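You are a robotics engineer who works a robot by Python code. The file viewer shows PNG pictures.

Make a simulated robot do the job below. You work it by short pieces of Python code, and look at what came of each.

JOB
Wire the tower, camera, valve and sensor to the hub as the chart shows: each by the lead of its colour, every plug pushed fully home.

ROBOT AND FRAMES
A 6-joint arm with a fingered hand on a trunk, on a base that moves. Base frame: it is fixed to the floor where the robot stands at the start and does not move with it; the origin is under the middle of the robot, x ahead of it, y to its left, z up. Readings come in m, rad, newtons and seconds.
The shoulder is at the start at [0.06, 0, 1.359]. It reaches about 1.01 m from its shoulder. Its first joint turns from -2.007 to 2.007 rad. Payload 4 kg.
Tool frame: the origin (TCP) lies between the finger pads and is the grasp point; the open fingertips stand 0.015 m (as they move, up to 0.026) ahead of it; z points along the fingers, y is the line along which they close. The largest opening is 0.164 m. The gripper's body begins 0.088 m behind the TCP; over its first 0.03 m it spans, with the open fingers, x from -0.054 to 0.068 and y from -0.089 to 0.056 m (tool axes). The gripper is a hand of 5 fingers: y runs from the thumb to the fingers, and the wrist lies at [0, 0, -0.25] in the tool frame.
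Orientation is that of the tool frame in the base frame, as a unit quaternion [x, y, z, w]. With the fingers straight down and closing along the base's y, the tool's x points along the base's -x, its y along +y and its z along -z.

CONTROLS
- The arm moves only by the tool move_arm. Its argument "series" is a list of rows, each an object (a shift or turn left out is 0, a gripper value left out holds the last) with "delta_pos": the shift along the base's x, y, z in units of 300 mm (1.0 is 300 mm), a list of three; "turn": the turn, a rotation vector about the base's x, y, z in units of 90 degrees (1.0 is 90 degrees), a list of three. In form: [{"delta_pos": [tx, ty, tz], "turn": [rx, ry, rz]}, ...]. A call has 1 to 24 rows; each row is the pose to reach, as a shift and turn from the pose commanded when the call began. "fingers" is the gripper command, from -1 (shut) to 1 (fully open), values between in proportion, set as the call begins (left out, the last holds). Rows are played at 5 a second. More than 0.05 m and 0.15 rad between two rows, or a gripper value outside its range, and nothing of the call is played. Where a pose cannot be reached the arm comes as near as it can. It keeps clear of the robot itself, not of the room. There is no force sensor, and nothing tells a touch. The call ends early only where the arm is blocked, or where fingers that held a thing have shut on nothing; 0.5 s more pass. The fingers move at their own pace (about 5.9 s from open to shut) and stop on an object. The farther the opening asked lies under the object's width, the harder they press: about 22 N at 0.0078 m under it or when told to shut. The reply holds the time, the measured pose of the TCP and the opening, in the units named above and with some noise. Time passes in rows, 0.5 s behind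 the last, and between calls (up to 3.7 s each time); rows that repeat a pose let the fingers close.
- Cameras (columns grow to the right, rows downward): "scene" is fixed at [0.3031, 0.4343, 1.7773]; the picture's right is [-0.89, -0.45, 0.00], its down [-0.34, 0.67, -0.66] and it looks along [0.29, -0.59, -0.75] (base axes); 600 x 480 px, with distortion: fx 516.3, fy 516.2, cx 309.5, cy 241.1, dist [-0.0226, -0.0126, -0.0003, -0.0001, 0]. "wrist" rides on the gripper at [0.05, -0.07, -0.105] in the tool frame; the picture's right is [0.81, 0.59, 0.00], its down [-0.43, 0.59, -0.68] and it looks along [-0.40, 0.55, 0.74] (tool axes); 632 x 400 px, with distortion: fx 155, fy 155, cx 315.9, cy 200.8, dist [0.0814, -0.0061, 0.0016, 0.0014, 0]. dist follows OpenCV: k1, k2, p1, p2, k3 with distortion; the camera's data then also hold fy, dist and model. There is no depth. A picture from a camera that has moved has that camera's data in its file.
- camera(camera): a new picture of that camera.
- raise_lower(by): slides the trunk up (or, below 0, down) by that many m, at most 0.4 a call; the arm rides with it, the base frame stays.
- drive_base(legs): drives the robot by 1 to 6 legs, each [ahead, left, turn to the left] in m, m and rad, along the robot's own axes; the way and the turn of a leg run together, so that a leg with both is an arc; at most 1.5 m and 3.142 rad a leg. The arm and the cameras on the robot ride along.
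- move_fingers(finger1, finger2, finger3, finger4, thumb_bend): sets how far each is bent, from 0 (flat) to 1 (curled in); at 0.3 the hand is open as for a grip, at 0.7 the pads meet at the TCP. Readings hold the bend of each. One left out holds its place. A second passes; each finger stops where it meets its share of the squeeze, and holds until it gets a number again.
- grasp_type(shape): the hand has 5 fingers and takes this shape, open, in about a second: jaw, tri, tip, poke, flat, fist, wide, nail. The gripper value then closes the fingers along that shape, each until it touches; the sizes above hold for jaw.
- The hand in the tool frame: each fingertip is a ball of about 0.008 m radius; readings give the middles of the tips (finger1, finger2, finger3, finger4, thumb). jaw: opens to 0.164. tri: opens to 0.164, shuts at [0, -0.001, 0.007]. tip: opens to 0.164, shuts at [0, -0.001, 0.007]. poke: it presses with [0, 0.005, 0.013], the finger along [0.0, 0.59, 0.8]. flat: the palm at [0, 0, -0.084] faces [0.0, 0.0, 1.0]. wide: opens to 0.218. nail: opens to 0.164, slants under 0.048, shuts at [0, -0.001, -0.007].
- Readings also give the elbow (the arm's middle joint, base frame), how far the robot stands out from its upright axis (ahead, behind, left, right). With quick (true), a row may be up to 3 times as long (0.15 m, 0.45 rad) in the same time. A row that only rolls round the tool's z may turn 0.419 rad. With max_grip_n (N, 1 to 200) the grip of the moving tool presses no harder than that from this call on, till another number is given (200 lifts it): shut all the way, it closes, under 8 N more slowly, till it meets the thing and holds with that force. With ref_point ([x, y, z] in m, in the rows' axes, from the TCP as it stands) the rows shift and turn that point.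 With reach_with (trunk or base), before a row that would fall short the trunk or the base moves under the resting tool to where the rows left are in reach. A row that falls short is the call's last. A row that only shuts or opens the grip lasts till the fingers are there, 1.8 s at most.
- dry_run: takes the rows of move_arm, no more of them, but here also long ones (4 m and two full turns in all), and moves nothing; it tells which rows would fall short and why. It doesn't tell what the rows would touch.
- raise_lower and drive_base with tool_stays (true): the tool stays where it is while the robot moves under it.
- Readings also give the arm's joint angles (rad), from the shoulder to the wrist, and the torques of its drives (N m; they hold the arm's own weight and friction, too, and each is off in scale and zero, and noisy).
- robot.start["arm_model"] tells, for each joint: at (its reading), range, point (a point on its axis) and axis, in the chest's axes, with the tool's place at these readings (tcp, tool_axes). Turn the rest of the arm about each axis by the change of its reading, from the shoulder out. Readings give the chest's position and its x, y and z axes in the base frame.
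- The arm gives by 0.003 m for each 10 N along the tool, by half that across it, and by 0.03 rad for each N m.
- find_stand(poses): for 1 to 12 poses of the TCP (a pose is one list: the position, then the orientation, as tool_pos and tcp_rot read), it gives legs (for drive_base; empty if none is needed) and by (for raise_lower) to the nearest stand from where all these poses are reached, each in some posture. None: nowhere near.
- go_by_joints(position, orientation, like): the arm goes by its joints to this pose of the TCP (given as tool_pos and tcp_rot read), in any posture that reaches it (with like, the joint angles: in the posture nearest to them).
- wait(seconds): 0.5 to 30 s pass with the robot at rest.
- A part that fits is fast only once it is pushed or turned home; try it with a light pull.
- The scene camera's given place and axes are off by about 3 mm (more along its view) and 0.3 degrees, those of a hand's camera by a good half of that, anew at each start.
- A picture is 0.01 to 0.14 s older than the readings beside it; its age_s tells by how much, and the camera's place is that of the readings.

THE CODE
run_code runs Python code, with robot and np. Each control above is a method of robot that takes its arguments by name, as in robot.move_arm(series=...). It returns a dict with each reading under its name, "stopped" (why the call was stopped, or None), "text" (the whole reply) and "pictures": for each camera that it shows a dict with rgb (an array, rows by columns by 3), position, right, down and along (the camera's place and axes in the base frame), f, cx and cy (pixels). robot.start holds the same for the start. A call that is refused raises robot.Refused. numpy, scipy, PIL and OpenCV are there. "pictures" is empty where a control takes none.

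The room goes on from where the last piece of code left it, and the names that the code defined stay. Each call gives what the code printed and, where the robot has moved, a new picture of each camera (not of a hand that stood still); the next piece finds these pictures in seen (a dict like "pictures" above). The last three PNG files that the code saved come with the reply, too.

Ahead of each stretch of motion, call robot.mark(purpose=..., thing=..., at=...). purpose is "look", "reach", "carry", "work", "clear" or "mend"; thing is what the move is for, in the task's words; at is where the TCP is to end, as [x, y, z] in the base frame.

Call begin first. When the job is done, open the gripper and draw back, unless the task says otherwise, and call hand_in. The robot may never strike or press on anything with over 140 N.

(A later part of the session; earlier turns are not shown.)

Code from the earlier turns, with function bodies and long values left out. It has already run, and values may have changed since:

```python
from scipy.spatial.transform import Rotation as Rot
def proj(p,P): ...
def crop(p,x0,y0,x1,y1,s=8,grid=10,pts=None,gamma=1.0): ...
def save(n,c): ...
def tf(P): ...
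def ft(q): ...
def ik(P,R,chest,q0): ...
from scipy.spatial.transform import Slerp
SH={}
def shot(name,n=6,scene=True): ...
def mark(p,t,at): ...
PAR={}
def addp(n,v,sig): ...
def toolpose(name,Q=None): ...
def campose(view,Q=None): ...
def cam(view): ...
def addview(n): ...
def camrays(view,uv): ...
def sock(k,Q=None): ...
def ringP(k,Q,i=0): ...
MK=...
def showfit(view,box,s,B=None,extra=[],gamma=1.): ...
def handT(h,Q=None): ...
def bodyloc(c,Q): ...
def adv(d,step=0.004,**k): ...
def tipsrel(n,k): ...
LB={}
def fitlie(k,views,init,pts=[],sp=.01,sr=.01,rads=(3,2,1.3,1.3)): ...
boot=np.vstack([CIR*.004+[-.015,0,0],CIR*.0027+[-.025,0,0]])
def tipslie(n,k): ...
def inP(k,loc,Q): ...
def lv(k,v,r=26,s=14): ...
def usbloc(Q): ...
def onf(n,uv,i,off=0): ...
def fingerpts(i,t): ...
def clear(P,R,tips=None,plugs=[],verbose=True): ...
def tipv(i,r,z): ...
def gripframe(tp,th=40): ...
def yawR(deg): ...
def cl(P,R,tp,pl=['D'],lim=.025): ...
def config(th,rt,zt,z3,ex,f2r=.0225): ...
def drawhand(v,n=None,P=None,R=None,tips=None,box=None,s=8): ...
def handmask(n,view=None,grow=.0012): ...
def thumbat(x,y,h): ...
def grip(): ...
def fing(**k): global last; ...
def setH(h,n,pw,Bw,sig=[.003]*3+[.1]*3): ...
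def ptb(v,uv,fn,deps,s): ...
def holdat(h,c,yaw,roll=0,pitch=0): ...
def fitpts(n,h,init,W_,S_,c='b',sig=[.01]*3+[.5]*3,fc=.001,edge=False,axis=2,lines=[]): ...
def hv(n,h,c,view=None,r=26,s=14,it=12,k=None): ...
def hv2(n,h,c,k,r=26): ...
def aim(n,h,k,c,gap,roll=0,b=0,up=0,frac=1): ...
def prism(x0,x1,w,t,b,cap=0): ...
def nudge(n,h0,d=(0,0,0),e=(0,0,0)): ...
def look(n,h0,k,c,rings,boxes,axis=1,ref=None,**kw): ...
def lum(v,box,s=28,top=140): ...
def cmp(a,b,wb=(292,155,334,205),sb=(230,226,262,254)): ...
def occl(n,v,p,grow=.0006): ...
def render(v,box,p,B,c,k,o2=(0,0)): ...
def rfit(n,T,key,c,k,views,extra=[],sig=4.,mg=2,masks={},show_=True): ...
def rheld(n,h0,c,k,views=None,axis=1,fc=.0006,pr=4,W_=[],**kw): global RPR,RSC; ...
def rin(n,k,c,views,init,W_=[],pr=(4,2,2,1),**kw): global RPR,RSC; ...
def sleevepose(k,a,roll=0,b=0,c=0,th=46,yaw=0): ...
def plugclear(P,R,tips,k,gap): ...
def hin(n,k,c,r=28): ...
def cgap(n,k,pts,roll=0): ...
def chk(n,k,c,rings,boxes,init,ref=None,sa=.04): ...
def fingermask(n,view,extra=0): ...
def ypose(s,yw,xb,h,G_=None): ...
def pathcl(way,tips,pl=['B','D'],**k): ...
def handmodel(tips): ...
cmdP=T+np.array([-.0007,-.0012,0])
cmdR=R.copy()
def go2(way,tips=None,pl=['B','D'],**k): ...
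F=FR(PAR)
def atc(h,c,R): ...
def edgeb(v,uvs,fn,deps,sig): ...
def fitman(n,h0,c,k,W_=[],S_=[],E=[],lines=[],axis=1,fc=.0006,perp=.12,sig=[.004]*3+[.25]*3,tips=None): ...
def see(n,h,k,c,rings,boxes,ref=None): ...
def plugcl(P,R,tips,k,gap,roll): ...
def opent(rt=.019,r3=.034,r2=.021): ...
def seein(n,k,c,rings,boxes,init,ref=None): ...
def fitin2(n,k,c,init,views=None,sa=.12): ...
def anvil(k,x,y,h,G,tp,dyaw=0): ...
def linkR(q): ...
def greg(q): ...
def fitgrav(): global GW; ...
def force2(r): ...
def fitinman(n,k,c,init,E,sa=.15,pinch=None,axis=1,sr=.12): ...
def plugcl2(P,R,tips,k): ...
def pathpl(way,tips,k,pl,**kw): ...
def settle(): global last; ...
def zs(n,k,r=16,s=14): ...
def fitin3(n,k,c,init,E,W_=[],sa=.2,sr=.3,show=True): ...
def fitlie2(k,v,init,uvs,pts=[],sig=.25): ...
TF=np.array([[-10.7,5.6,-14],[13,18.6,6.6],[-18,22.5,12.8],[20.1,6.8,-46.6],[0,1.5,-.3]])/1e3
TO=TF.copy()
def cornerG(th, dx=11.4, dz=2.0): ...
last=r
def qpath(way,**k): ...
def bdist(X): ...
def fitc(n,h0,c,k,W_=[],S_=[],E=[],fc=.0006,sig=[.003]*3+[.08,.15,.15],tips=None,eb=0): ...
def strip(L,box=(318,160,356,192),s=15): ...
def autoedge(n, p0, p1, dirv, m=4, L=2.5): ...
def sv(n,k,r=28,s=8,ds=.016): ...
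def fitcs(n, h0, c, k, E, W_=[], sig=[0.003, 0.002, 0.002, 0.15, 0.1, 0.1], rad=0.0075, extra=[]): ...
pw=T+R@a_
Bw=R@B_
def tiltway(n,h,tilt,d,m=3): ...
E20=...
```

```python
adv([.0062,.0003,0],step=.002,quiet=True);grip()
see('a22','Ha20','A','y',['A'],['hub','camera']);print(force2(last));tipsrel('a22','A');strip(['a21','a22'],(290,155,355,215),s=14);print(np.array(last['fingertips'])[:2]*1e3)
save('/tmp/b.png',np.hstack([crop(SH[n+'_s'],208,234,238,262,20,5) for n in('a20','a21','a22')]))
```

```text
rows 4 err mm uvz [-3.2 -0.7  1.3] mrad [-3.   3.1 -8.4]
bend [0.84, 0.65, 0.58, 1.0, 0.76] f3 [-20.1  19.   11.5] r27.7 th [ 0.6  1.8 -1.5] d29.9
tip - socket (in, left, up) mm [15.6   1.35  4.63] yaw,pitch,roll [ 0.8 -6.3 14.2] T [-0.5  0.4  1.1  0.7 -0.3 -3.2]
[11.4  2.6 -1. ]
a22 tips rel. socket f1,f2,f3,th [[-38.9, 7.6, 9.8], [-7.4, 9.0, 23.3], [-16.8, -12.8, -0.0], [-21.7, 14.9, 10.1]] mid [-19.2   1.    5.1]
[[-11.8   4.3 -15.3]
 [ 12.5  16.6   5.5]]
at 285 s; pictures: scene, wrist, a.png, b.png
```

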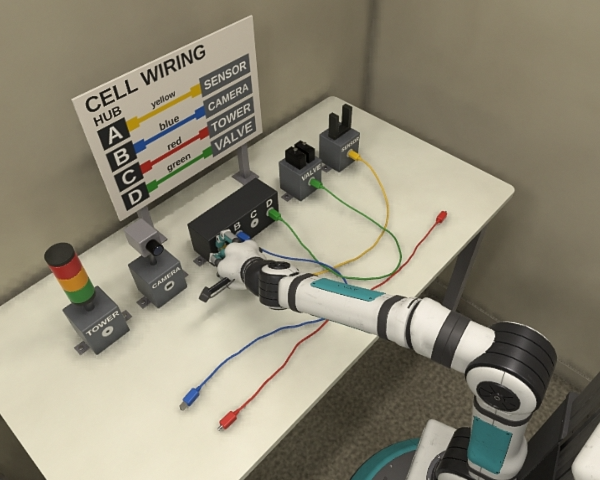

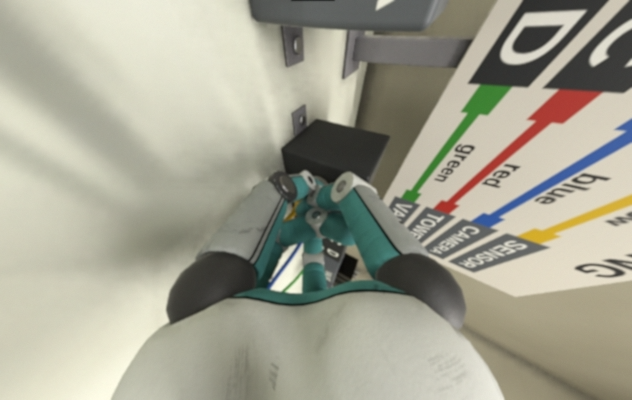

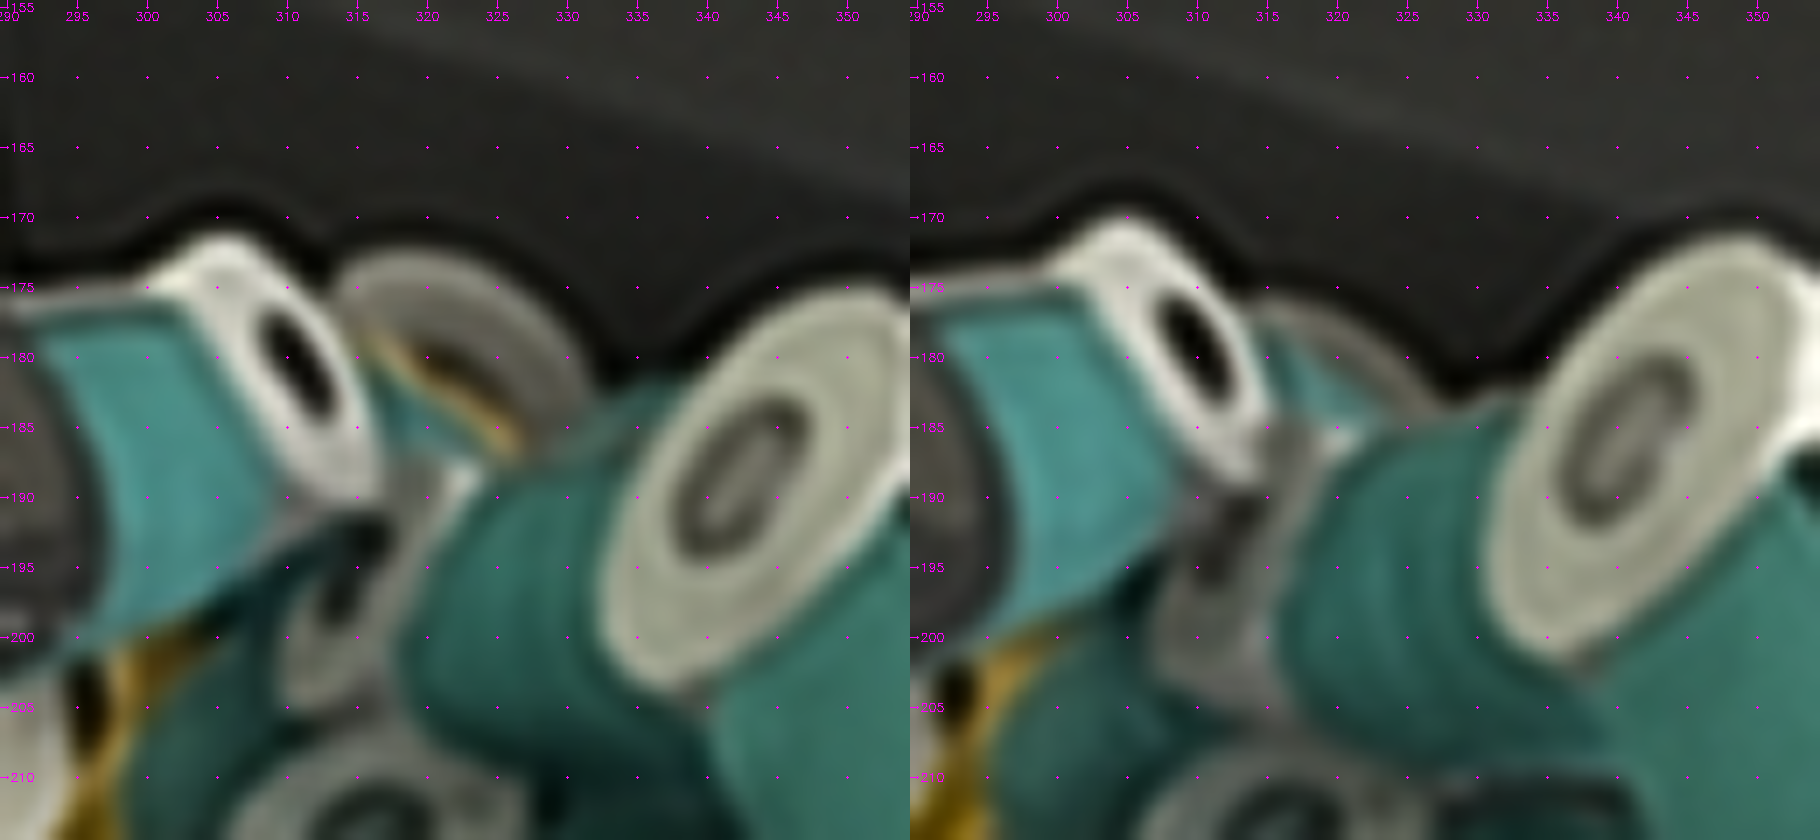

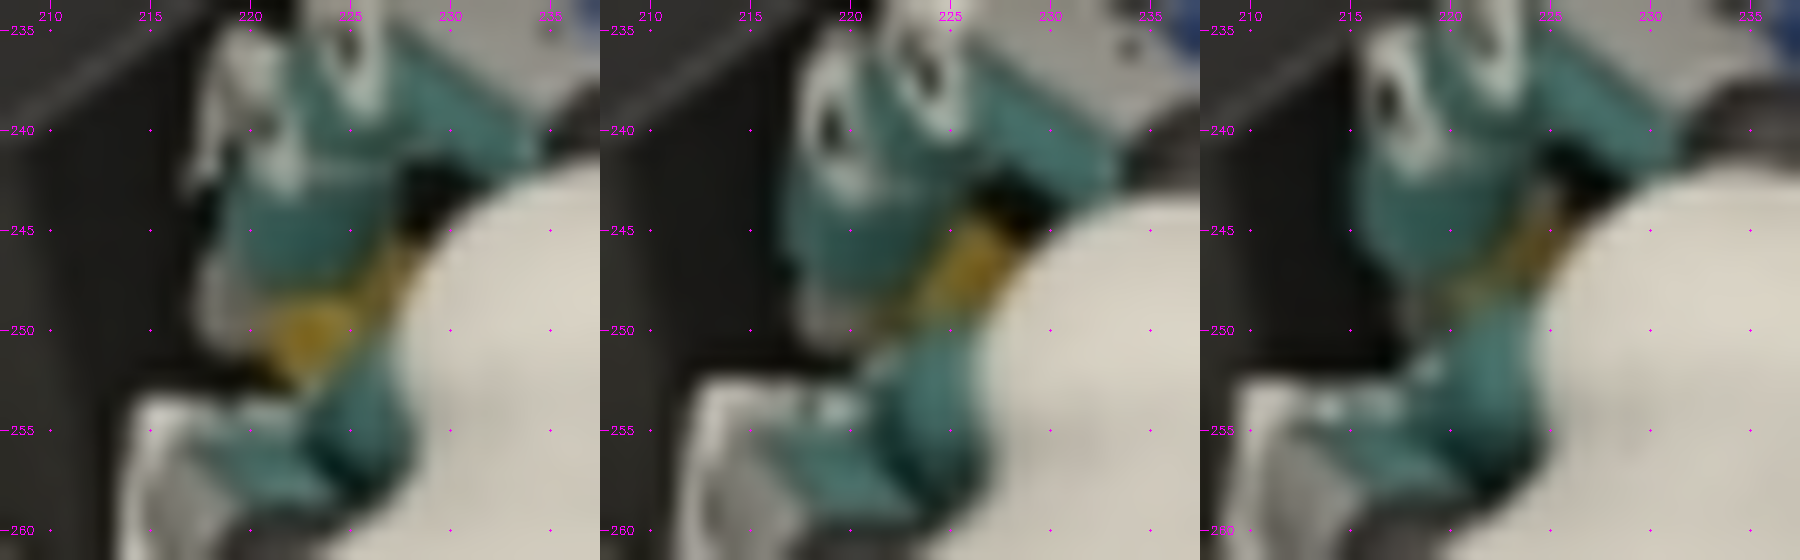

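```python
fing(finger2=.678);print(np.array(last['fingertips'])[:2]*1e3,force2(last))
adv([.004,-.0008,-.001],step=.002,quiet=True);grip()
see('a23','Ha20','A','y',['A'],['hub','camera']);print(force2(last));tipsrel('a23','A');strip(['a22','a23'],(290,155,355,215),s=14);print(np.array(last['fingertips'])[:2]*1e3)
save('/tmp/b.png',np.hstack([crop(SH[n+'_s'],208,234,238,262,20,5) for n in('a21','a22','a23')]))
```

```text
t 286.0 None bend [0.84, 0.67, 0.58, 1.0, 0.75] f3 [-20.1  19.   11.5] r27.7 th [-0.1  1.7 -2.1] d29.7
[[-13.3   5.  -15.6]
 [  9.1  10.8   7. ]] [10.6  2.2 -1.3]
 rows 3 err mm uvz [-6.2  0.2  2.7] mrad [-5.7 -0.8 -6.2]
bend [0.84, 0.68, 0.58, 1.0, 0.77] f3 [-20.1  19.   11.5] r27.7 th [ 0.1  2.3 -0.9] d29.0
tip - socket (in, left, up) mm [17.82  1.15  4.74] yaw,pitch,roll [ 0.9 -6.4 14.1] T [ 0.5 -0.2  0.7  0.2 -0.2 -2.4]
[17.   0.4 -3.6]
a23 tips rel. socket f1,f2,f3,th [[-38.0, 7.1, 9.5], [-8.5, 9.8, 16.0], [-14.6, -13.1, 0.0], [-19.1, 13.9, 9.8]] mid [-16.8   0.4   4.9]
[[-12.7   4.2 -16.3]
 [  6.8  11.    6. ]]
at 287 s; pictures: scene, wrist, a.png, b.png
```

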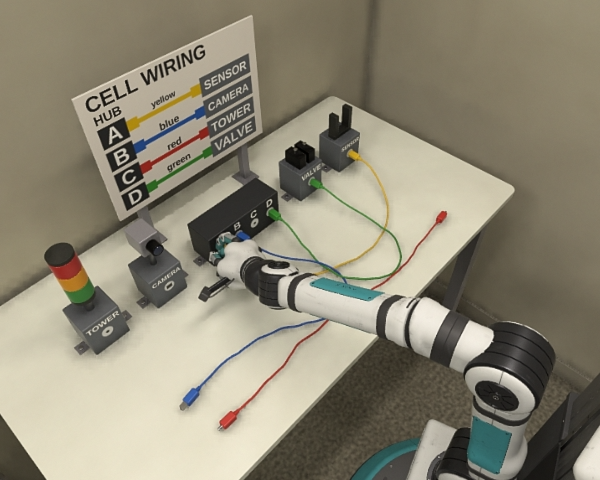

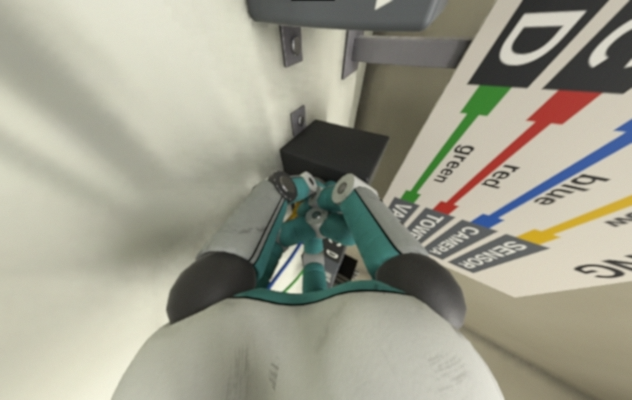

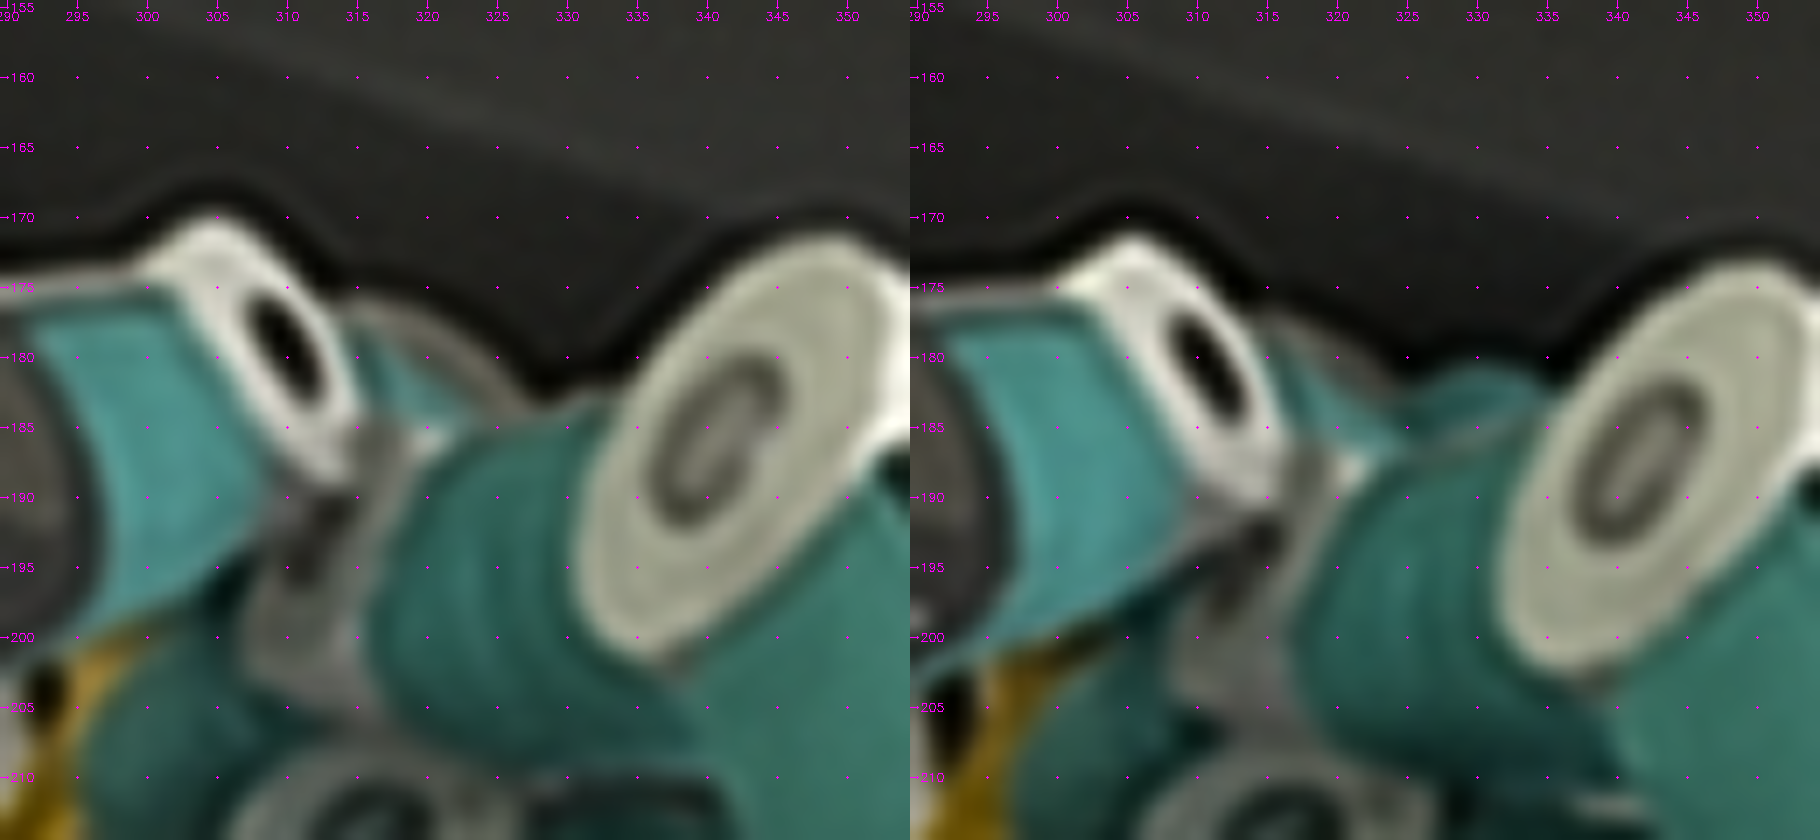

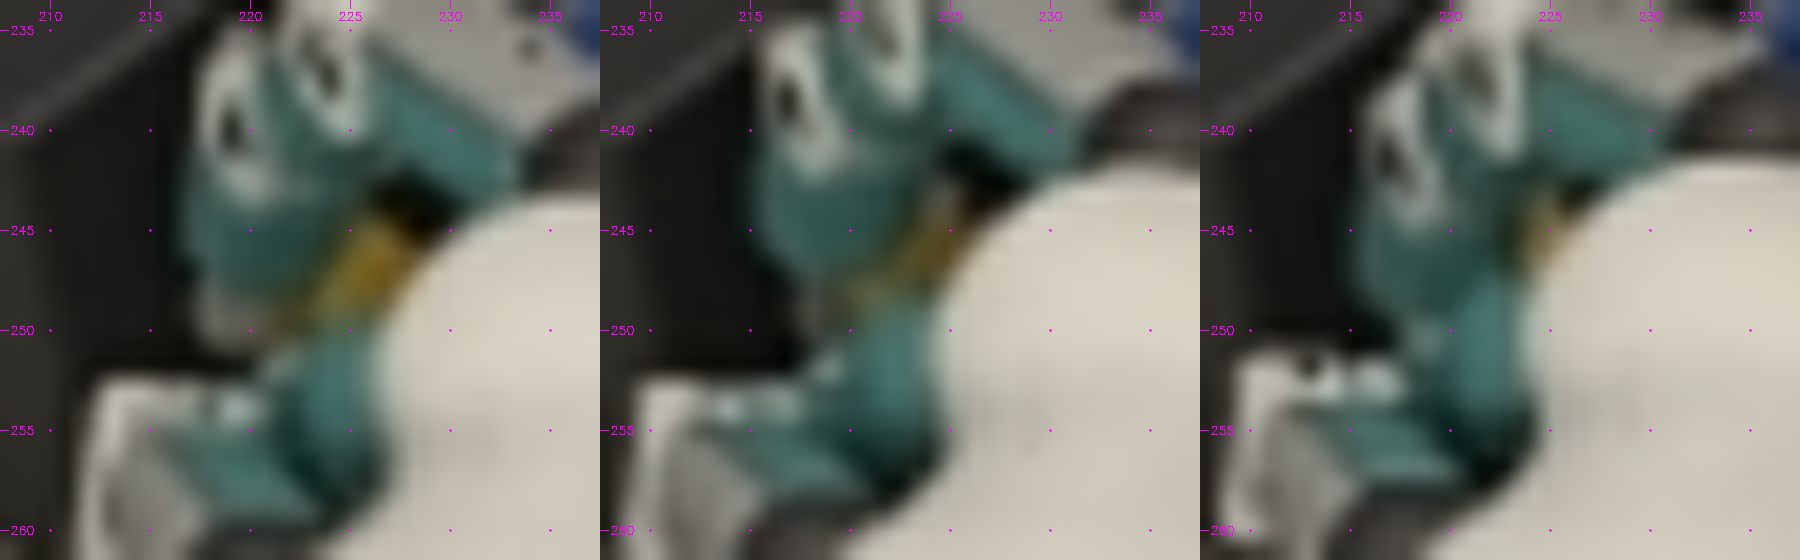

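```python
mark('work','light pull on the yellow plug in hub socket A',cmdP+F@[-.016,0,0])
adv([-.016,0,-.0003],step=.004,quiet=True);grip()
see('a24','Ha20','A','y',['A'],['hub','camera']);print(force2(last));tipsrel('a24','A');strip(['a21','a24'],(290,155,355,215),s=14)
save('/tmp/b.png',np.hstack([crop(SH[n+'_s'],208,234,238,262,20,5) for n in('a21','a23','a24')]))
```

```text
rows 5 err mm uvz [ 2.6  1.  -0.1] mrad [-0.9  1.3 -2.2]
bend [0.84, 0.65, 0.58, 1.0, 0.77] f3 [-16.4  22.7  12.6] r28.0 th [-0.8  0.8 -1.4] d30.3
tip - socket (in, left, up) mm [9.72 0.85 1.36] yaw,pitch,roll [ 1.  -6.4 14.2] T [-0.7 -1.1  0.5  0.5 -0.1 -1.8]
[-3.2 -0.3 -0.6]
a24 tips rel. socket f1,f2,f3,th [[-44.9, 5.9, 6.2], [-13.4, 4.7, 15.0], [-19.3, -14.4, 0.7], [-28.3, 14.2, 5.2]] mid [-23.8  -0.1   3. ]
at 289 s; pictures: scene, wrist, a.png, b.png
```

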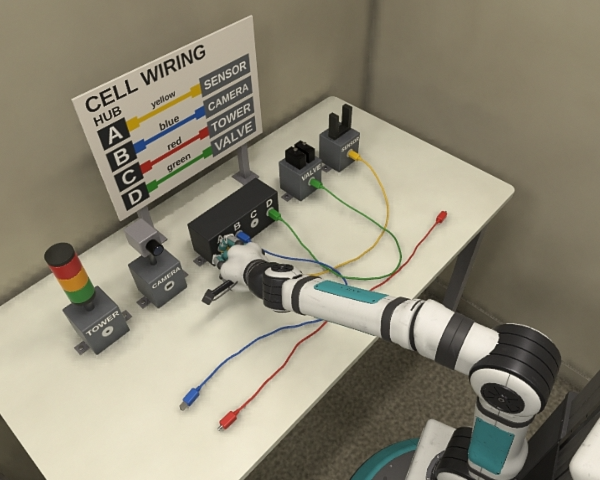

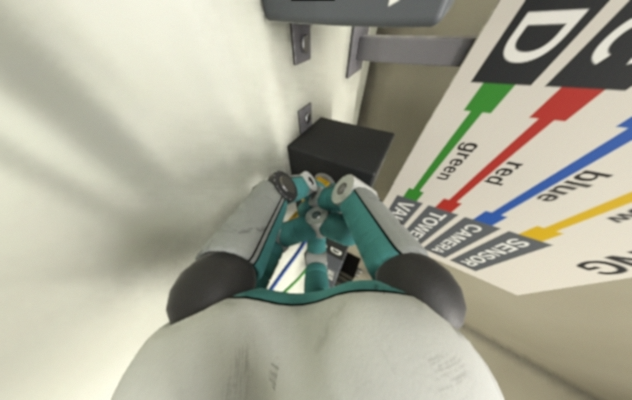

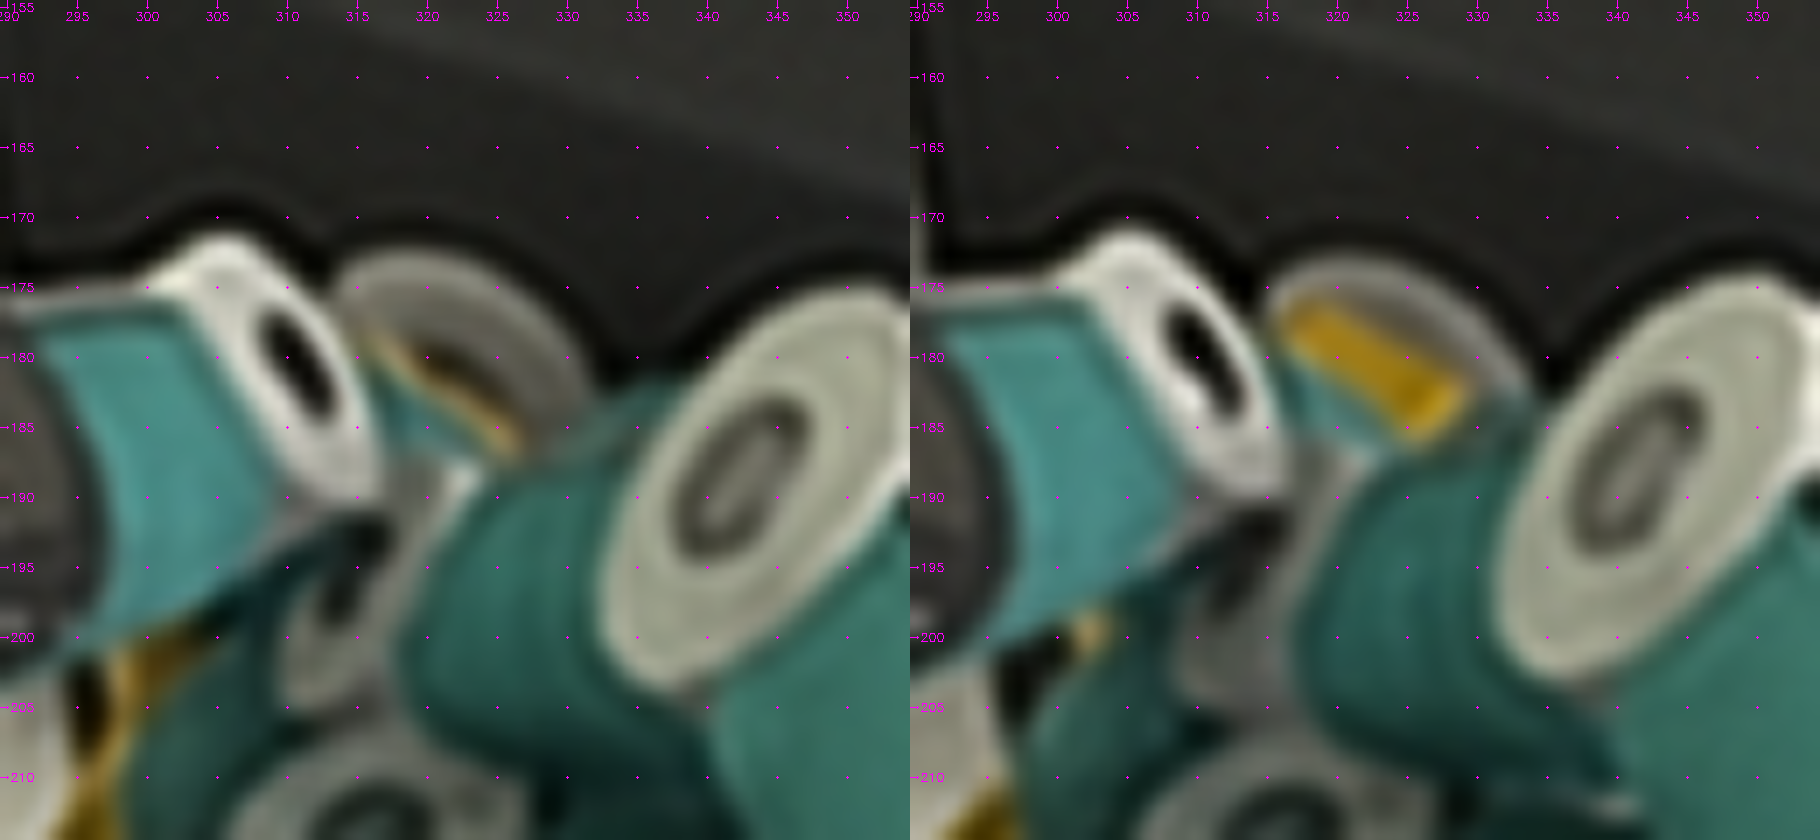

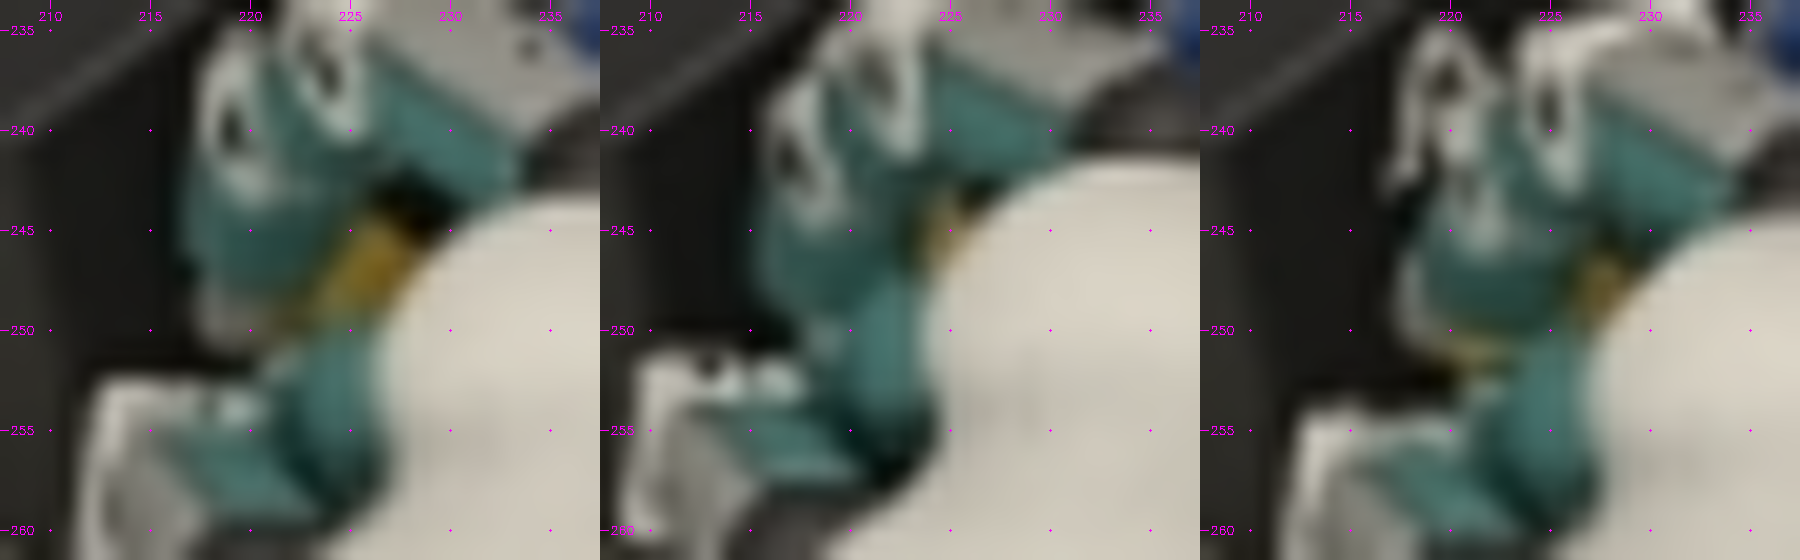

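```python
E24=autoedge('a24',(320.5,177),(326.5,180.6),(.55,-.8))+autoedge('a24',(316.3,177),(316.8,176.6),(-.65,-.75),2,1.5)
fitcs('a24','Ha20','y','A',[('','body',E24,.35)],sig=[.005,.002,.002,.1,.1,.1])
def pix2tab(v,uv,h=.0076):
    p0,R0=campose(v,PAR);d=R0@camrays(v,uv)[0];return tf(p0+d*(PAR['zt'][0]+h-p0[2])/d[2])
for k,uv,yw in(('rR',(441.3,216.5),-85),('rL',(229,419),100),('bL',(191,397),105)):
    fitlie(k,['a24_s','a20_s'],[*pix2tab('a24_s',uv)[:2],np.radians(yw),0,0])
save('/tmp/a.png',np.vstack([lv(k,'a24_s',18,14) for k in('rR','rL','bL')]))
save('/tmp/b.png',crop(SH['a24_s'],60,100,540,460,3,20))
```

```text
sd [0.4 0.5 0.6] [3.4 1.7 1.5] res [[-0.3, -0.0, 0.2, 0.1, 0.2, -0.2], [-1.5, -0.8, 0.2, 0.0]] 
 tips in plug f1,f2,f3,th [[-27.9, 6.5, 8.8], [4.3, 7.2, 15.3], [-2.3, -14.2, 5.2], [-11.6, 14.6, 5.1]]
tip - socket (in, left, up) mm [8.43 0.   0.21] yaw,pitch,roll [-1.2 -4.2 10.6] T [-0.7 -1.1  0.5  0.5 -0.1 -1.8]
rR [ 523.4 -372.4] yaw,pitch,roll [-86.4   0.   -0. ] sd [0.33 0.63] [2.  0.6 0.6] []
rL [530.8 317.8] yaw,pitch,roll [89.1  0.  -0. ] sd [0.22 0.33] [1.5 0.6 0.6] []
bL [613.9 338.7] yaw,pitch,roll [101.9  -0.    0. ] sd [0.26 0.34] [1.7 0.6 0.6] []
at 289 s; pictures: a.png, b.png
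```

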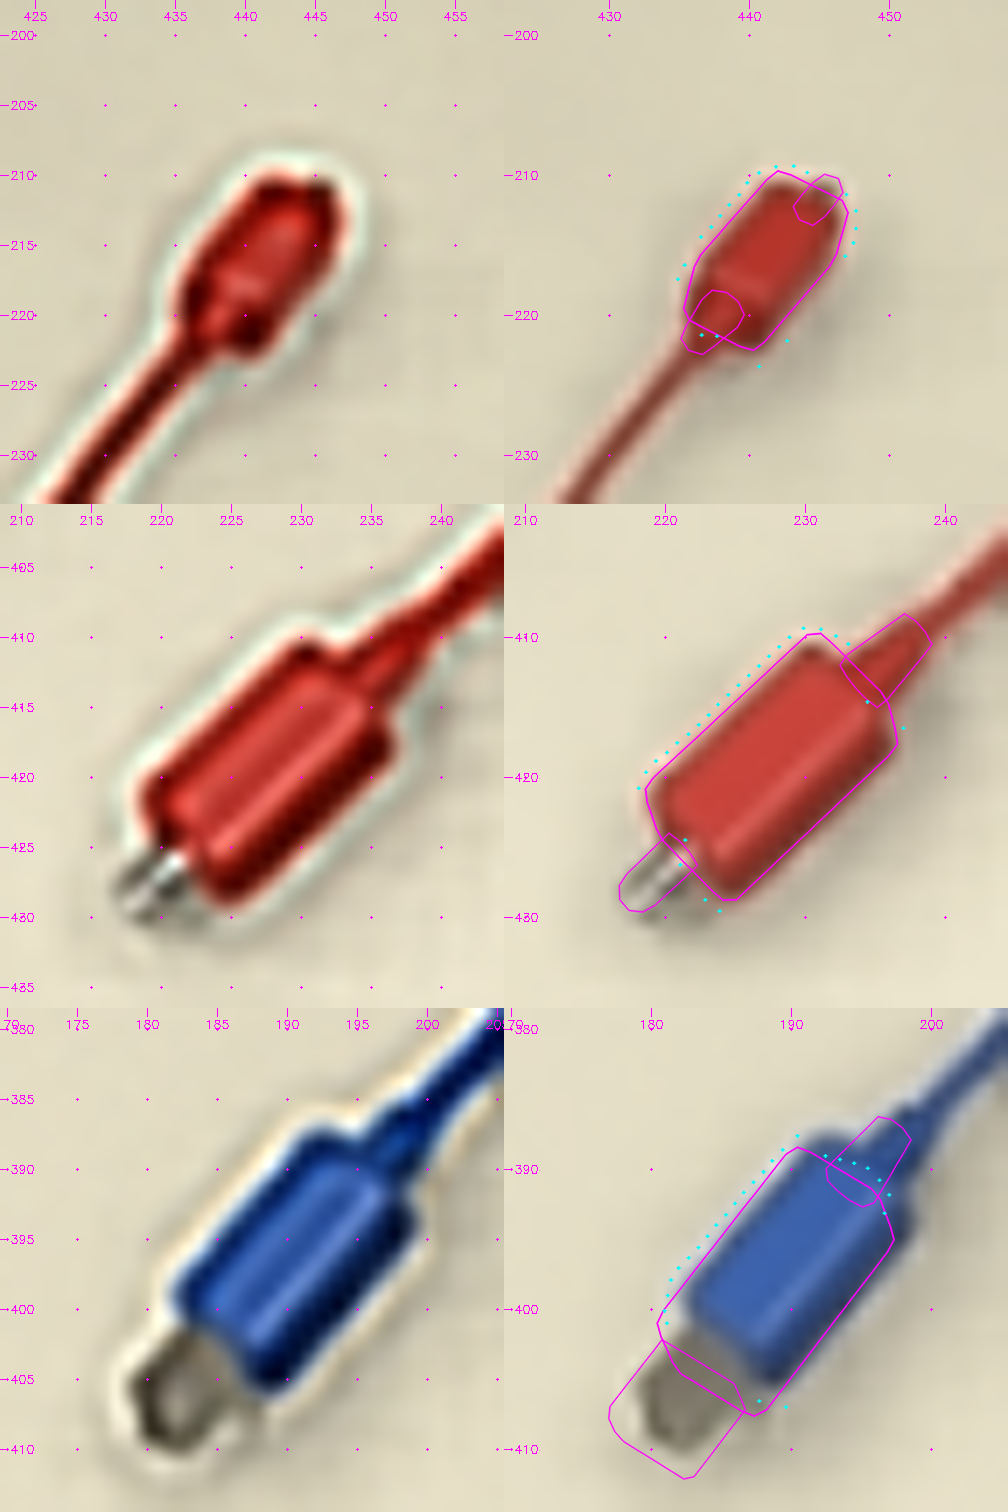

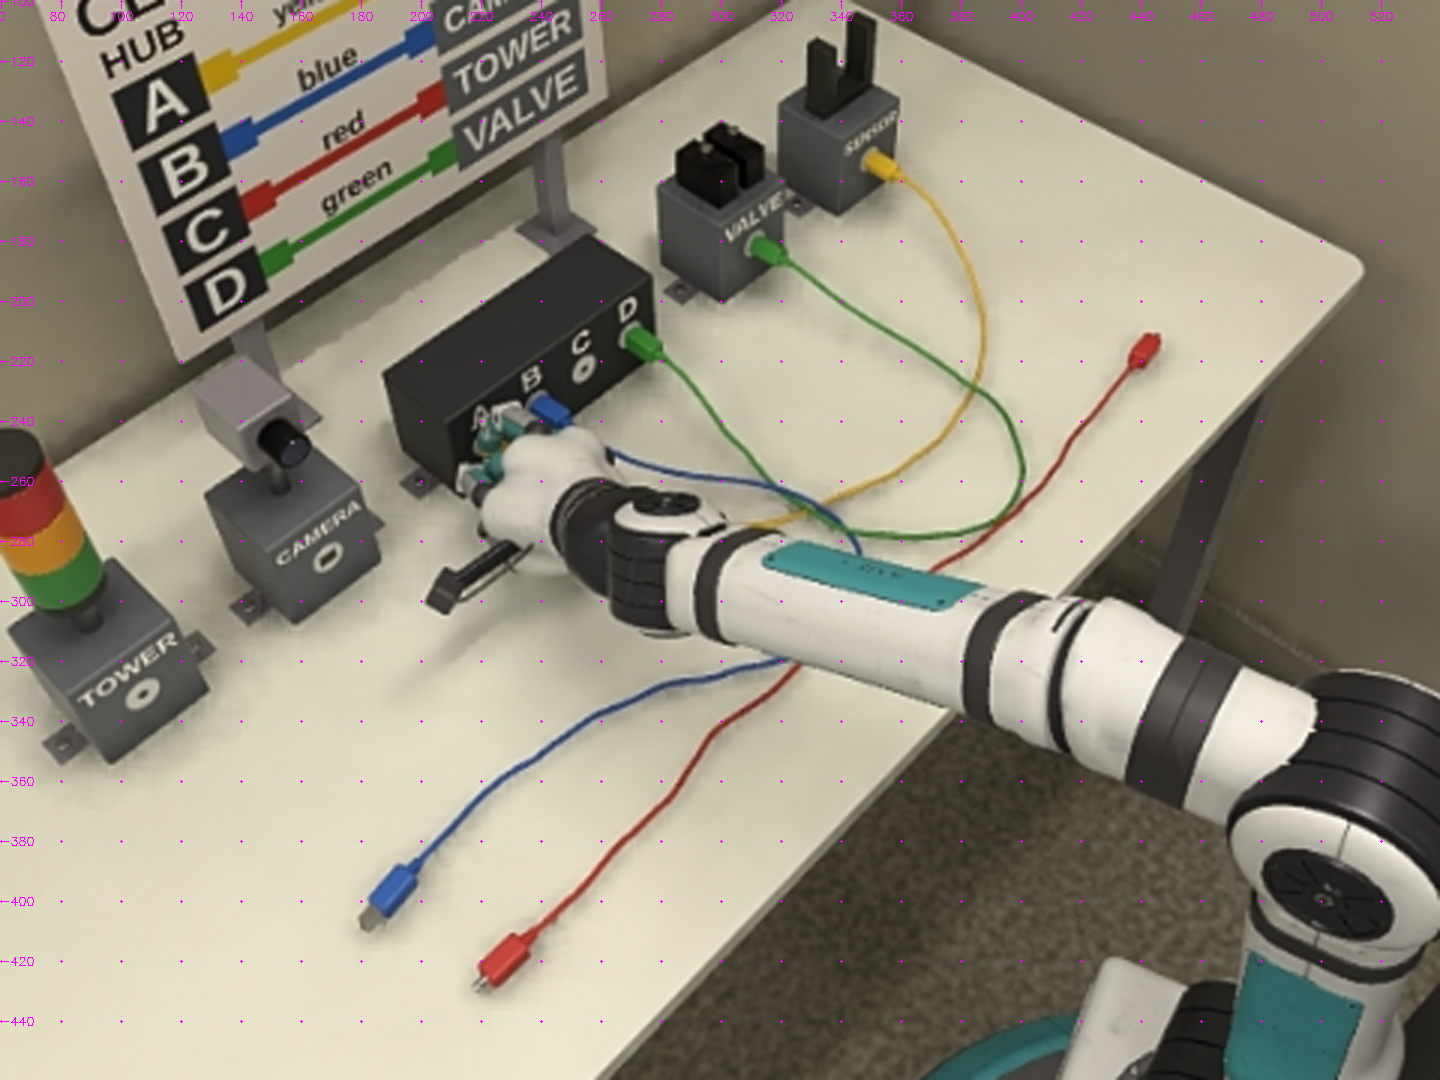

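```python
TP=np.array([[-12.3,4.8,-15.6],[8,11,6.5],[-20,19.2,12],[20.1,6.8,-46.6],[0,2,-1.5]])/1e3   # tips in the push
def pushpose(k,G,roll,tilt,thumb,gap,tp=TP):
    Bw=F@Rot.from_euler('x',roll,degrees=True).as_matrix();R=Bw@Rot.from_euler('y',-tilt,degrees=True).as_matrix()@G.T
    return sock(k)+Bw@(np.array(thumb)-[15+gap,0,0])/1e3-R@tp[4],R
def nbcl(P,R,tp,ks):
    M=handmodel(tp);o={}
    for k in ks:
        best=[(9,''),(9,'')]
        for n,m in M.items():
            X=(P+m[:,:3]@R.T-sock(k))@F
            d1=(np.linalg.norm(np.maximum(np.abs(X-[-.016,0,0])-[.015,.0085,.0085],0),axis=1)-m[:,3]).min()
            s=np.linspace(0,.15,50);C=np.c_[-.03-s,0*s,-.042*(3*(s/.17)**2-2*(s/.17)**3)]
            d2=(np.linalg.norm(X[:,None]-C,axis=2)-m[:,3:]-.0025).min();best=[min(best[0],(d1,n)),min(best[1],(d2,n))]
        o[k]=[(round(float(d)*1e3,1),n) for d,n in best]
    return o
print('ref',nbcl(*toolpose('a23'),TP,['B']))
ch=np.array(last['chest position'])
for dx in(4,7,10):
    G_=cornerG(44,dx,3)
    for ro in(10,20,30,40,50):
        Pp,Rp=pushpose('C',G_,ro,17,(-4,14.8,5),1)
        print(dx,ro,nbcl(Pp,Rp,TP,'BD'),cl(Pp,Rp,TP,[]),ik(Pp,Rp,ch,[0,0,0,1.9,0,.4,1])[0].round(2)[4:])
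    Pp,Rp=pushpose('C',G_,0,17,(-4,14.8,5),1);print('  tips',((Pp+TP[:3]@Rp.T-sock('C'))@F*1e3+[16,0,0]).round(1).tolist())
```

```text
ref {'B': [(9.1, 'f3'), (17.8, 'f3')]}
4 10 {'B': [(-0.2, 'th'), (-8.2, 'th')], 'D': [(8.9, 'f3'), (15.9, 'f3')]} {'hub': (1.2, 'f2')} [-0.98  0.17  2.01]
4 20 {'B': [(0.8, 'th'), (0.3, 'th')], 'D': [(7.8, 'f3'), (12.8, 'f3')]} {'hub': (1.2, 'f2')} [-0.13  0.14  1.29]
4 30 {'B': [(4.8, 'th'), (8.8, 'th')], 'D': [(7.4, 'f3'), (9.1, 'f3')]} {'hub': (1.2, 'f2')} [0.58 0.2  0.72]
4 40 {'B': [(10.4, 'th'), (16.7, 'th')], 'D': [(7.7, 'f3'), (5.0, 'f3')]} {'hub': (1.2, 'f2')} [0.93 0.3  0.51]
4 50 {'B': [(16.4, 'th'), (24.3, 'th')], 'D': [(8.5, 'f3'), (2.0, 'f3')]} {'hub': (1.2, 'f2')} [1.14 0.41 0.44]
  tips [[-22.0, 8.9, 4.7], [7.5, 10.8, 12.7], [-0.3, -13.7, -2.1]]
7 10 {'B': [(2.9, 'th'), (-7.8, 'th')], 'D': [(7.5, 'f3'), (15.2, 'f3')]} {'hub': (0.6, 'f2')} [-0.28  0.11  1.21]
7 20 {'B': [(3.7, 'th'), (0.3, 'th')], 'D': [(5.1, 'f3'), (11.0, 'f3')]} {'hub': (0.6, 'f2')} [0.59 0.17 0.48]
7 30 {'B': [(6.8, 'th'), (8.3, 'th')], 'D': [(4.0, 'f3'), (6.2, 'f3')]} {'hub': (0.6, 'f2')} [0.97 0.27 0.24]
7 40 {'B': [(11.6, 'th'), (16.4, 'th')], 'D': [(3.8, 'f3'), (1.0, 'f3')]} {'hub': (0.6, 'f2')} [1.17 0.37 0.18]
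7 50 {'B': [(17.0, 'th'), (23.6, 'th')], 'D': [(4.3, 'f3'), (-2.4, 'f3')]} {'hub': (0.6, 'f2')} [1.32 0.48 0.18]
  tips [[-21.3, 7.2, 5.5], [8.1, 12.2, 12.4], [2.2, -13.5, -1.2]]
10 10 {'B': [(5.4, 'th'), (-8.3, 'th')], 'D': [(5.9, 'f3'), (14.8, 'f3')]} {'hub': (0.2, 'f2')} [0.6  0.14 0.24]
10 20 {'B': [(6.6, 'th'), (-0.2, 'th')], 'D': [(2.4, 'f3'), (9.8, 'f3')]} {'hub': (0.2, 'f2')} [ 1.    0.24 -0.02]
10 30 {'B': [(9.0, 'th'), (8.0, 'th')], 'D': [(1.0, 'f3'), (4.1, 'f3')]} {'hub': (0.2, 'f2')} [ 1.2   0.35 -0.08]
10 40 {'B': [(12.9, 'th'), (15.6, 'th')], 'D': [(0.6, 'f3'), (-2.1, 'f3')]} {'hub': (0.2, 'f2')} [ 1.34  0.46 -0.07]
10 50 {'B': [(17.6, 'th'), (22.9, 'th')], 'D': [(1.1, 'f3'), (-6.2, 'f3')]} {'hub': (0.2, 'f2')} [ 1.45  0.56 -0.04]
  tips [[-20.5, 5.6, 6.2], [8.5, 13.7, 12.2], [4.8, -13.0, -0.4]]
at 289 s; pictures: none, as the robot has not moved
```

```python
am=robot.start['arm_model'];print([j['range'] for j in am['joints']] if 'joints' in am else am)
PAR['LbL'][:3]=[.6122,.3352,np.radians(100)]
TF[1]=tipv(1,.0225,.007);TO[1]=TF[1]
Gp=cornerG(44,6.5,2.8)
for dzz in(0,-.1,-.18):
    c2=ch+[0,0,dzz];print('trunk',dzz)
    for k,q0 in(('rR',[-.4,-.5,0,2.2,-1,.7,2.5]),('rL',[.6,-.5,0,2.2,1,.7,-1]),('bL',[.6,-.5,0,2.2,1,.7,-1])):
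        Pg,Rg_=anvil(k,-.011,.0163,.0113,Gp,TF);q,e=ik(Pg,Rg_,c2,q0);print(' ',k,q.round(2),round(e,4))
    for k,ros in(('C',[32]),('tower',[-20,0,30]),('camera',[90,-90])):
        for ro in ros:
            o=[]
            for tl,tx,gp in((0,-11,9),(17,-4,1)):
                Pp,Rp=pushpose(k,cornerG(44,5,3),ro,tl,(tx,14.8,5),gp);q,e=ik(Pp,Rp,c2,[.3,0,0,1.7,np.radians(ro),.6,.6]);o+=[q.round(2)[[0,1,3,4,5,6]].tolist()]
            print(' ',k,ro,o,cl(Pp,Rp,TP,['A']))
```

```text
{'at': [1.06256, 0.23719, 0.0, 2.06263, -0.00017, 0.8416, -2.63318], 'range': [[-1.95477, 1.95477], [-0.31416, 2.70526], [0.0, 0.0], [0.03491, 2.56563], [-2.86234, 2.86234], [-1.41372, 1.41372], [-3.00197, 3.00197]], 'point': [[0.0595, 0.0006, -0.0996], [0.0595, 0.0006, 0.0004], [0.0715, -0.021, 0.1032], [0.1181, -0.1047, 0.3341], [0.1777, -0.2117, 0.2771], [0.2776, -0.3909, 0.0941], [0.2776, -0.3909, 0.0241]], 'axis': [[0.0004, -0.0005, -1.0], [0.8736, 0.4867, 0.0001], [0.0, 0.0, 0.0], [0.8736, 0.4867, 0.0001], [0.3632, -0.6518, -0.6657], [0.8735, 0.4867, 0.0], [0.0004, -0.0006, -1.0]], 'slides': [False, False, False, False, False, False, False], 'tcp': [0.2777, -0.391, -0.1559], 'tool_axes': [[-1.0, 0.0001, -0.0004], [0.0001, 1.0, -0.0006], [0.0004, -0.0006, -1.0]]}
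trunk 0
  rR [ 0.78  0.14  0.    1.74 -0.9   1.15  2.26] 0.0
  rL [ 0.06 -0.31  0.    2.21  0.9   0.99 -0.84] 0.0093
  bL [ 0.1  -0.01  0.    1.92  0.91  1.14 -1.  ] 0.0
  C 32 [[0.52, 0.06, 1.72, 0.53, 0.66, 0.68], [0.46, -0.0, 1.91, 0.81, 0.24, 0.49]] {'hub': (0.9, 'f2')}
  tower -20 [[-0.49, 0.57, 1.14, -1.02, 1.29, 1.83], [-0.49, 0.5, 1.4, -1.37, 1.1, 2.19]] {'table': (7.8, 'th'), 'tower': (0.9, 'f2'), 'towertop': (19.9, 'f2')}
  tower 0 [[-0.42, 0.45, 1.24, -0.82, 1.09, 1.95], [-0.45, 0.41, 1.44, -1.24, 0.94, 2.38]] {'tower': (0.9, 'f2'), 'towertop': (17.3, 'f2')}
  tower 30 [[-0.29, 0.27, 1.45, -0.47, 0.7, 2.02], [-0.36, 0.28, 1.56, 2.04, -0.63, -0.45]] {'tower': (0.9, 'f2'), 'towertop': (17.0, 'f2')}
  camera 90 [[0.29, 0.09, 1.94, 1.74, 0.73, 0.43], [0.16, 0.04, 2.01, 2.2, 0.37, 0.13]] {'table': (9.9, 'f3'), 'camera': (0.9, 'f2'), 'cameratop': (7.6, 'f1')}
  camera -90 [[-0.31, 0.48, 1.75, -1.89, 1.41, 1.56], [-0.28, 0.44, 1.89, -2.14, 1.35, 1.77]] {'table': (-110.4, 'cam'), 'camera': (0.9, 'f2'), 'cameratop': (17.8, 'f3')}
trunk -0.1
  rR [ 0.78  0.11  0.    1.53 -0.84  1.31  2.07] 0.0
  rL [ 0.06 -0.31  0.    1.95  0.79  1.18 -0.62] 0.0171
  bL [ 0.1  -0.04  0.    1.7   0.84  1.3  -0.8 ] 0.0
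  C 32 [[0.52, 0.06, 1.46, 0.41, 0.88, 0.84], [0.46, -0.03, 1.7, 0.41, 0.45, 0.91]] {'hub': (0.9, 'f2')}
  tower -20 [[-0.48, 0.59, 0.87, -0.98, 1.41, 1.61], [-0.49, 0.46, 1.2, -1.27, 1.16, 1.94]] {'table': (7.8, 'th'), 'tower': (0.9, 'f2'), 'towertop': (19.9, 'f2')}
  tower 0 [[-0.42, 0.49, 0.93, -0.74, 1.28, 1.74], [-0.45, 0.39, 1.22, -1.1, 1.04, 2.11]] {'tower': (0.9, 'f2'), 'towertop': (17.3, 'f2')}
  tower 30 [[-0.29, 0.3, 1.17, -0.37, 0.93, 1.88], [-0.36, 0.27, 1.34, -0.86, 0.77, 2.38]] {'tower': (0.9, 'f2'), 'towertop': (17.0, 'f2')}
  camera 90 [[0.29, 0.02, 1.77, 1.46, 0.72, 0.8], [0.16, -0.03, 1.83, 1.5, 0.3, 0.87]] {'table': (9.9, 'f3'), 'camera': (0.9, 'f2'), 'cameratop': (7.6, 'f1')}
  camera -90 [[-0.32, 0.38, 1.66, -1.88, 1.41, 1.38], [-0.28, 0.29, 1.82, -2.09, 1.24, 1.57]] {'table': (-110.4, 'cam'), 'camera': (0.9, 'f2'), 'cameratop': (17.8, 'f3')}
trunk -0.18
  rR [ 0.79  0.12  0.    1.33 -0.81  1.41  1.92] 0.0077
  rL [ 0.05 -0.31  0.    1.75  0.74  1.31 -0.47] 0.0088
  bL [ 0.09 -0.03  0.    1.49  0.81  1.41 -0.66] 0.0046
  C 32 [[0.52, 0.12, 1.19, 0.36, 1.08, 0.94], [0.46, -0.01, 1.47, 0.29, 0.64, 1.05]] {'hub': (0.9, 'f2')}
  tower -20 [[-0.47, 0.56, 0.75, -0.97, 1.41, 1.48], [-0.49, 0.5, 0.95, -1.19, 1.23, 1.72]] {'table': (7.8, 'th'), 'tower': (0.9, 'f2'), 'towertop': (19.9, 'f2')}
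  tower 0 [[-0.42, 0.57, 0.62, -0.71, 1.41, 1.59], [-0.45, 0.44, 0.95, -1.0, 1.15, 1.9]] {'tower': (0.9, 'f2'), 'towertop': (17.3, 'f2')}
  tower 30 [[-0.29, 0.4, 0.82, -0.32, 1.17, 1.79], [-0.36, 0.31, 1.08, -0.72, 0.92, 2.18]] {'tower': (0.9, 'f2'), 'towertop': (17.0, 'f2')}
  camera 90 [[0.29, 0.02, 1.58, 1.25, 0.77, 1.09], [0.16, -0.04, 1.64, 0.96, 0.37, 1.44]] {'table': (9.9, 'f3'), 'camera': (0.9, 'f2'), 'cameratop': (7.6, 'f1')}
  camera -90 [[-0.33, 0.34, 1.53, -1.86, 1.41, 1.22], [-0.28, 0.21, 1.72, -2.03, 1.15, 1.4]] {'table': (-110.4, 'cam'), 'camera': (0.9, 'f2'), 'cameratop': (17.8, 'f3')}
at 289 s; pictures: none, as the robot has not moved
```

```python
Gp=cornerG(44,6.5,2.8);Pg,Rg_=anvil('rR',-.011,.0163,.0113,Gp,TF)
sl=Slerp([0,1],Rot.from_matrix([cmdR,Rg_]))
R1=Rot.from_rotvec(F[:,1]*np.radians(6)).as_matrix()@cmdR
w1=(cmdP+F@[-.008,.001,.022],R1,.012)
R2=Rot.from_rotvec(F[:,1]*np.radians(12)).as_matrix()@sl(.15).as_matrix()
way=[w1,(ft([.735,.01,.975]),R2),(ft([.58,-.26,.945]),sl(.8).as_matrix()),(Pg+[0,0,.027],Rg_)]
to=opent(.0218,.034,.0225);pathpl([w1],to,'A',['B','D'],step=.006);pathcl(way,to,['B','D'],step=.04,rstep=.11)
mark('clear','yellow plug in hub socket A',w1[0])
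fing(thumb_bend=.63,finger3=.575,finger2=.635)
mark('reach','red plug for hub socket C',Pg)
go2(way,step=.04,rstep=.11)
shot('c0');addview('c0');L0=PAR['LrR'].copy();MK['c0']=fingermask('c0','c0');LB['rR']=[];im0=lv('rR','c0',26,14)
fitlie('rR',['c0'],L0);tipslie('c0','rR');save('/tmp/a.png',np.vstack([im0,lv('rR','c0',26,14)]))
def homes(n,L):
    o=[]
    for k,c,ro in L:
        addp('I'+k,[.001,0,0,np.radians(ro)],.1);x,y=proj(cam(n),inP(k,np.array([.002,0,0]),PAR))[0].astype(int)
        o.append(np.vstack([crop(SH[n],x-14,y-14,x+14,y+14,12,0,gamma=.8),showfit(n,(x-14,y-14,x+14,y+14),12,[],[inP(k,q,PAR) for q in(bodyloc(c,PAR),boot)]+[ringP(k,PAR)],gamma=.8)]))
    save('/tmp/b.png',np.hstack(o))
homes('c0_s',[('A','y',10),('B','b',0),('D','g',20),('valve','g',42),('sensor','y',60)])
```

```text
0 {'f1': 6.6, 'f2': 13.4, 'f3': 5.0, 'f4': 8.2, 'th': 15.8} {'hub': (9.5, 'f2'), 'plugB': (9.3, 'f3')}
1 {'f1': 17.6, 'f2': 23.5, 'f3': 13.2, 'f4': 19.8, 'th': 18.7} {'hub': (12.8, 'f2')}
2 rows min [ 0.12 -0.03  0.    1.85 -1.08  0.32  1.63] max [ 0.13 -0.02  0.    1.95 -0.65  0.45  2.08] maxstep 0.27 err 0.0
{'hub': (7.3, 'f2', 0), 'plugB': (5.5, 'f3', 0), 'table': (11.8, 'th', 16)}
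17 rows min [ 0.12 -0.16  0.    1.69 -1.08  0.32  1.55] max [ 0.78  0.13  0.    1.95 -0.55  1.19  2.21] maxstep 0.22 err 0.0
t 290.0 None bend [0.82, 0.63, 0.54, 1.0, 0.63] f3 [-22.9  31.9   9. ] r39.3 th [ -0.3 -21.6   6. ] d58.2
17 rows min [ 0.12 -0.16  0.    1.69 -1.09  0.33  1.55] max [ 0.78  0.13  0.    1.95 -0.55  1.19  2.21] maxstep 0.22 err 0.0
 rows 17 err mm uvz [2.2 1.7 0.3] mrad [-1.  -0.4 -1.1]
rR [ 522.  -371.5] yaw,pitch,roll [-86.2   0.1  -0.1] sd [0.38 0.33] [2.2 0.6 0.6] []
tips in plug f1,f2,f3,th [[-26.6, 14.4, 34.1], [6.3, 15.1, 42.9], [-9.4, -14.1, 34.1], [-15.1, 35.2, 12.9]]
at 294 s; pictures: scene, wrist, a.png, b.png
```

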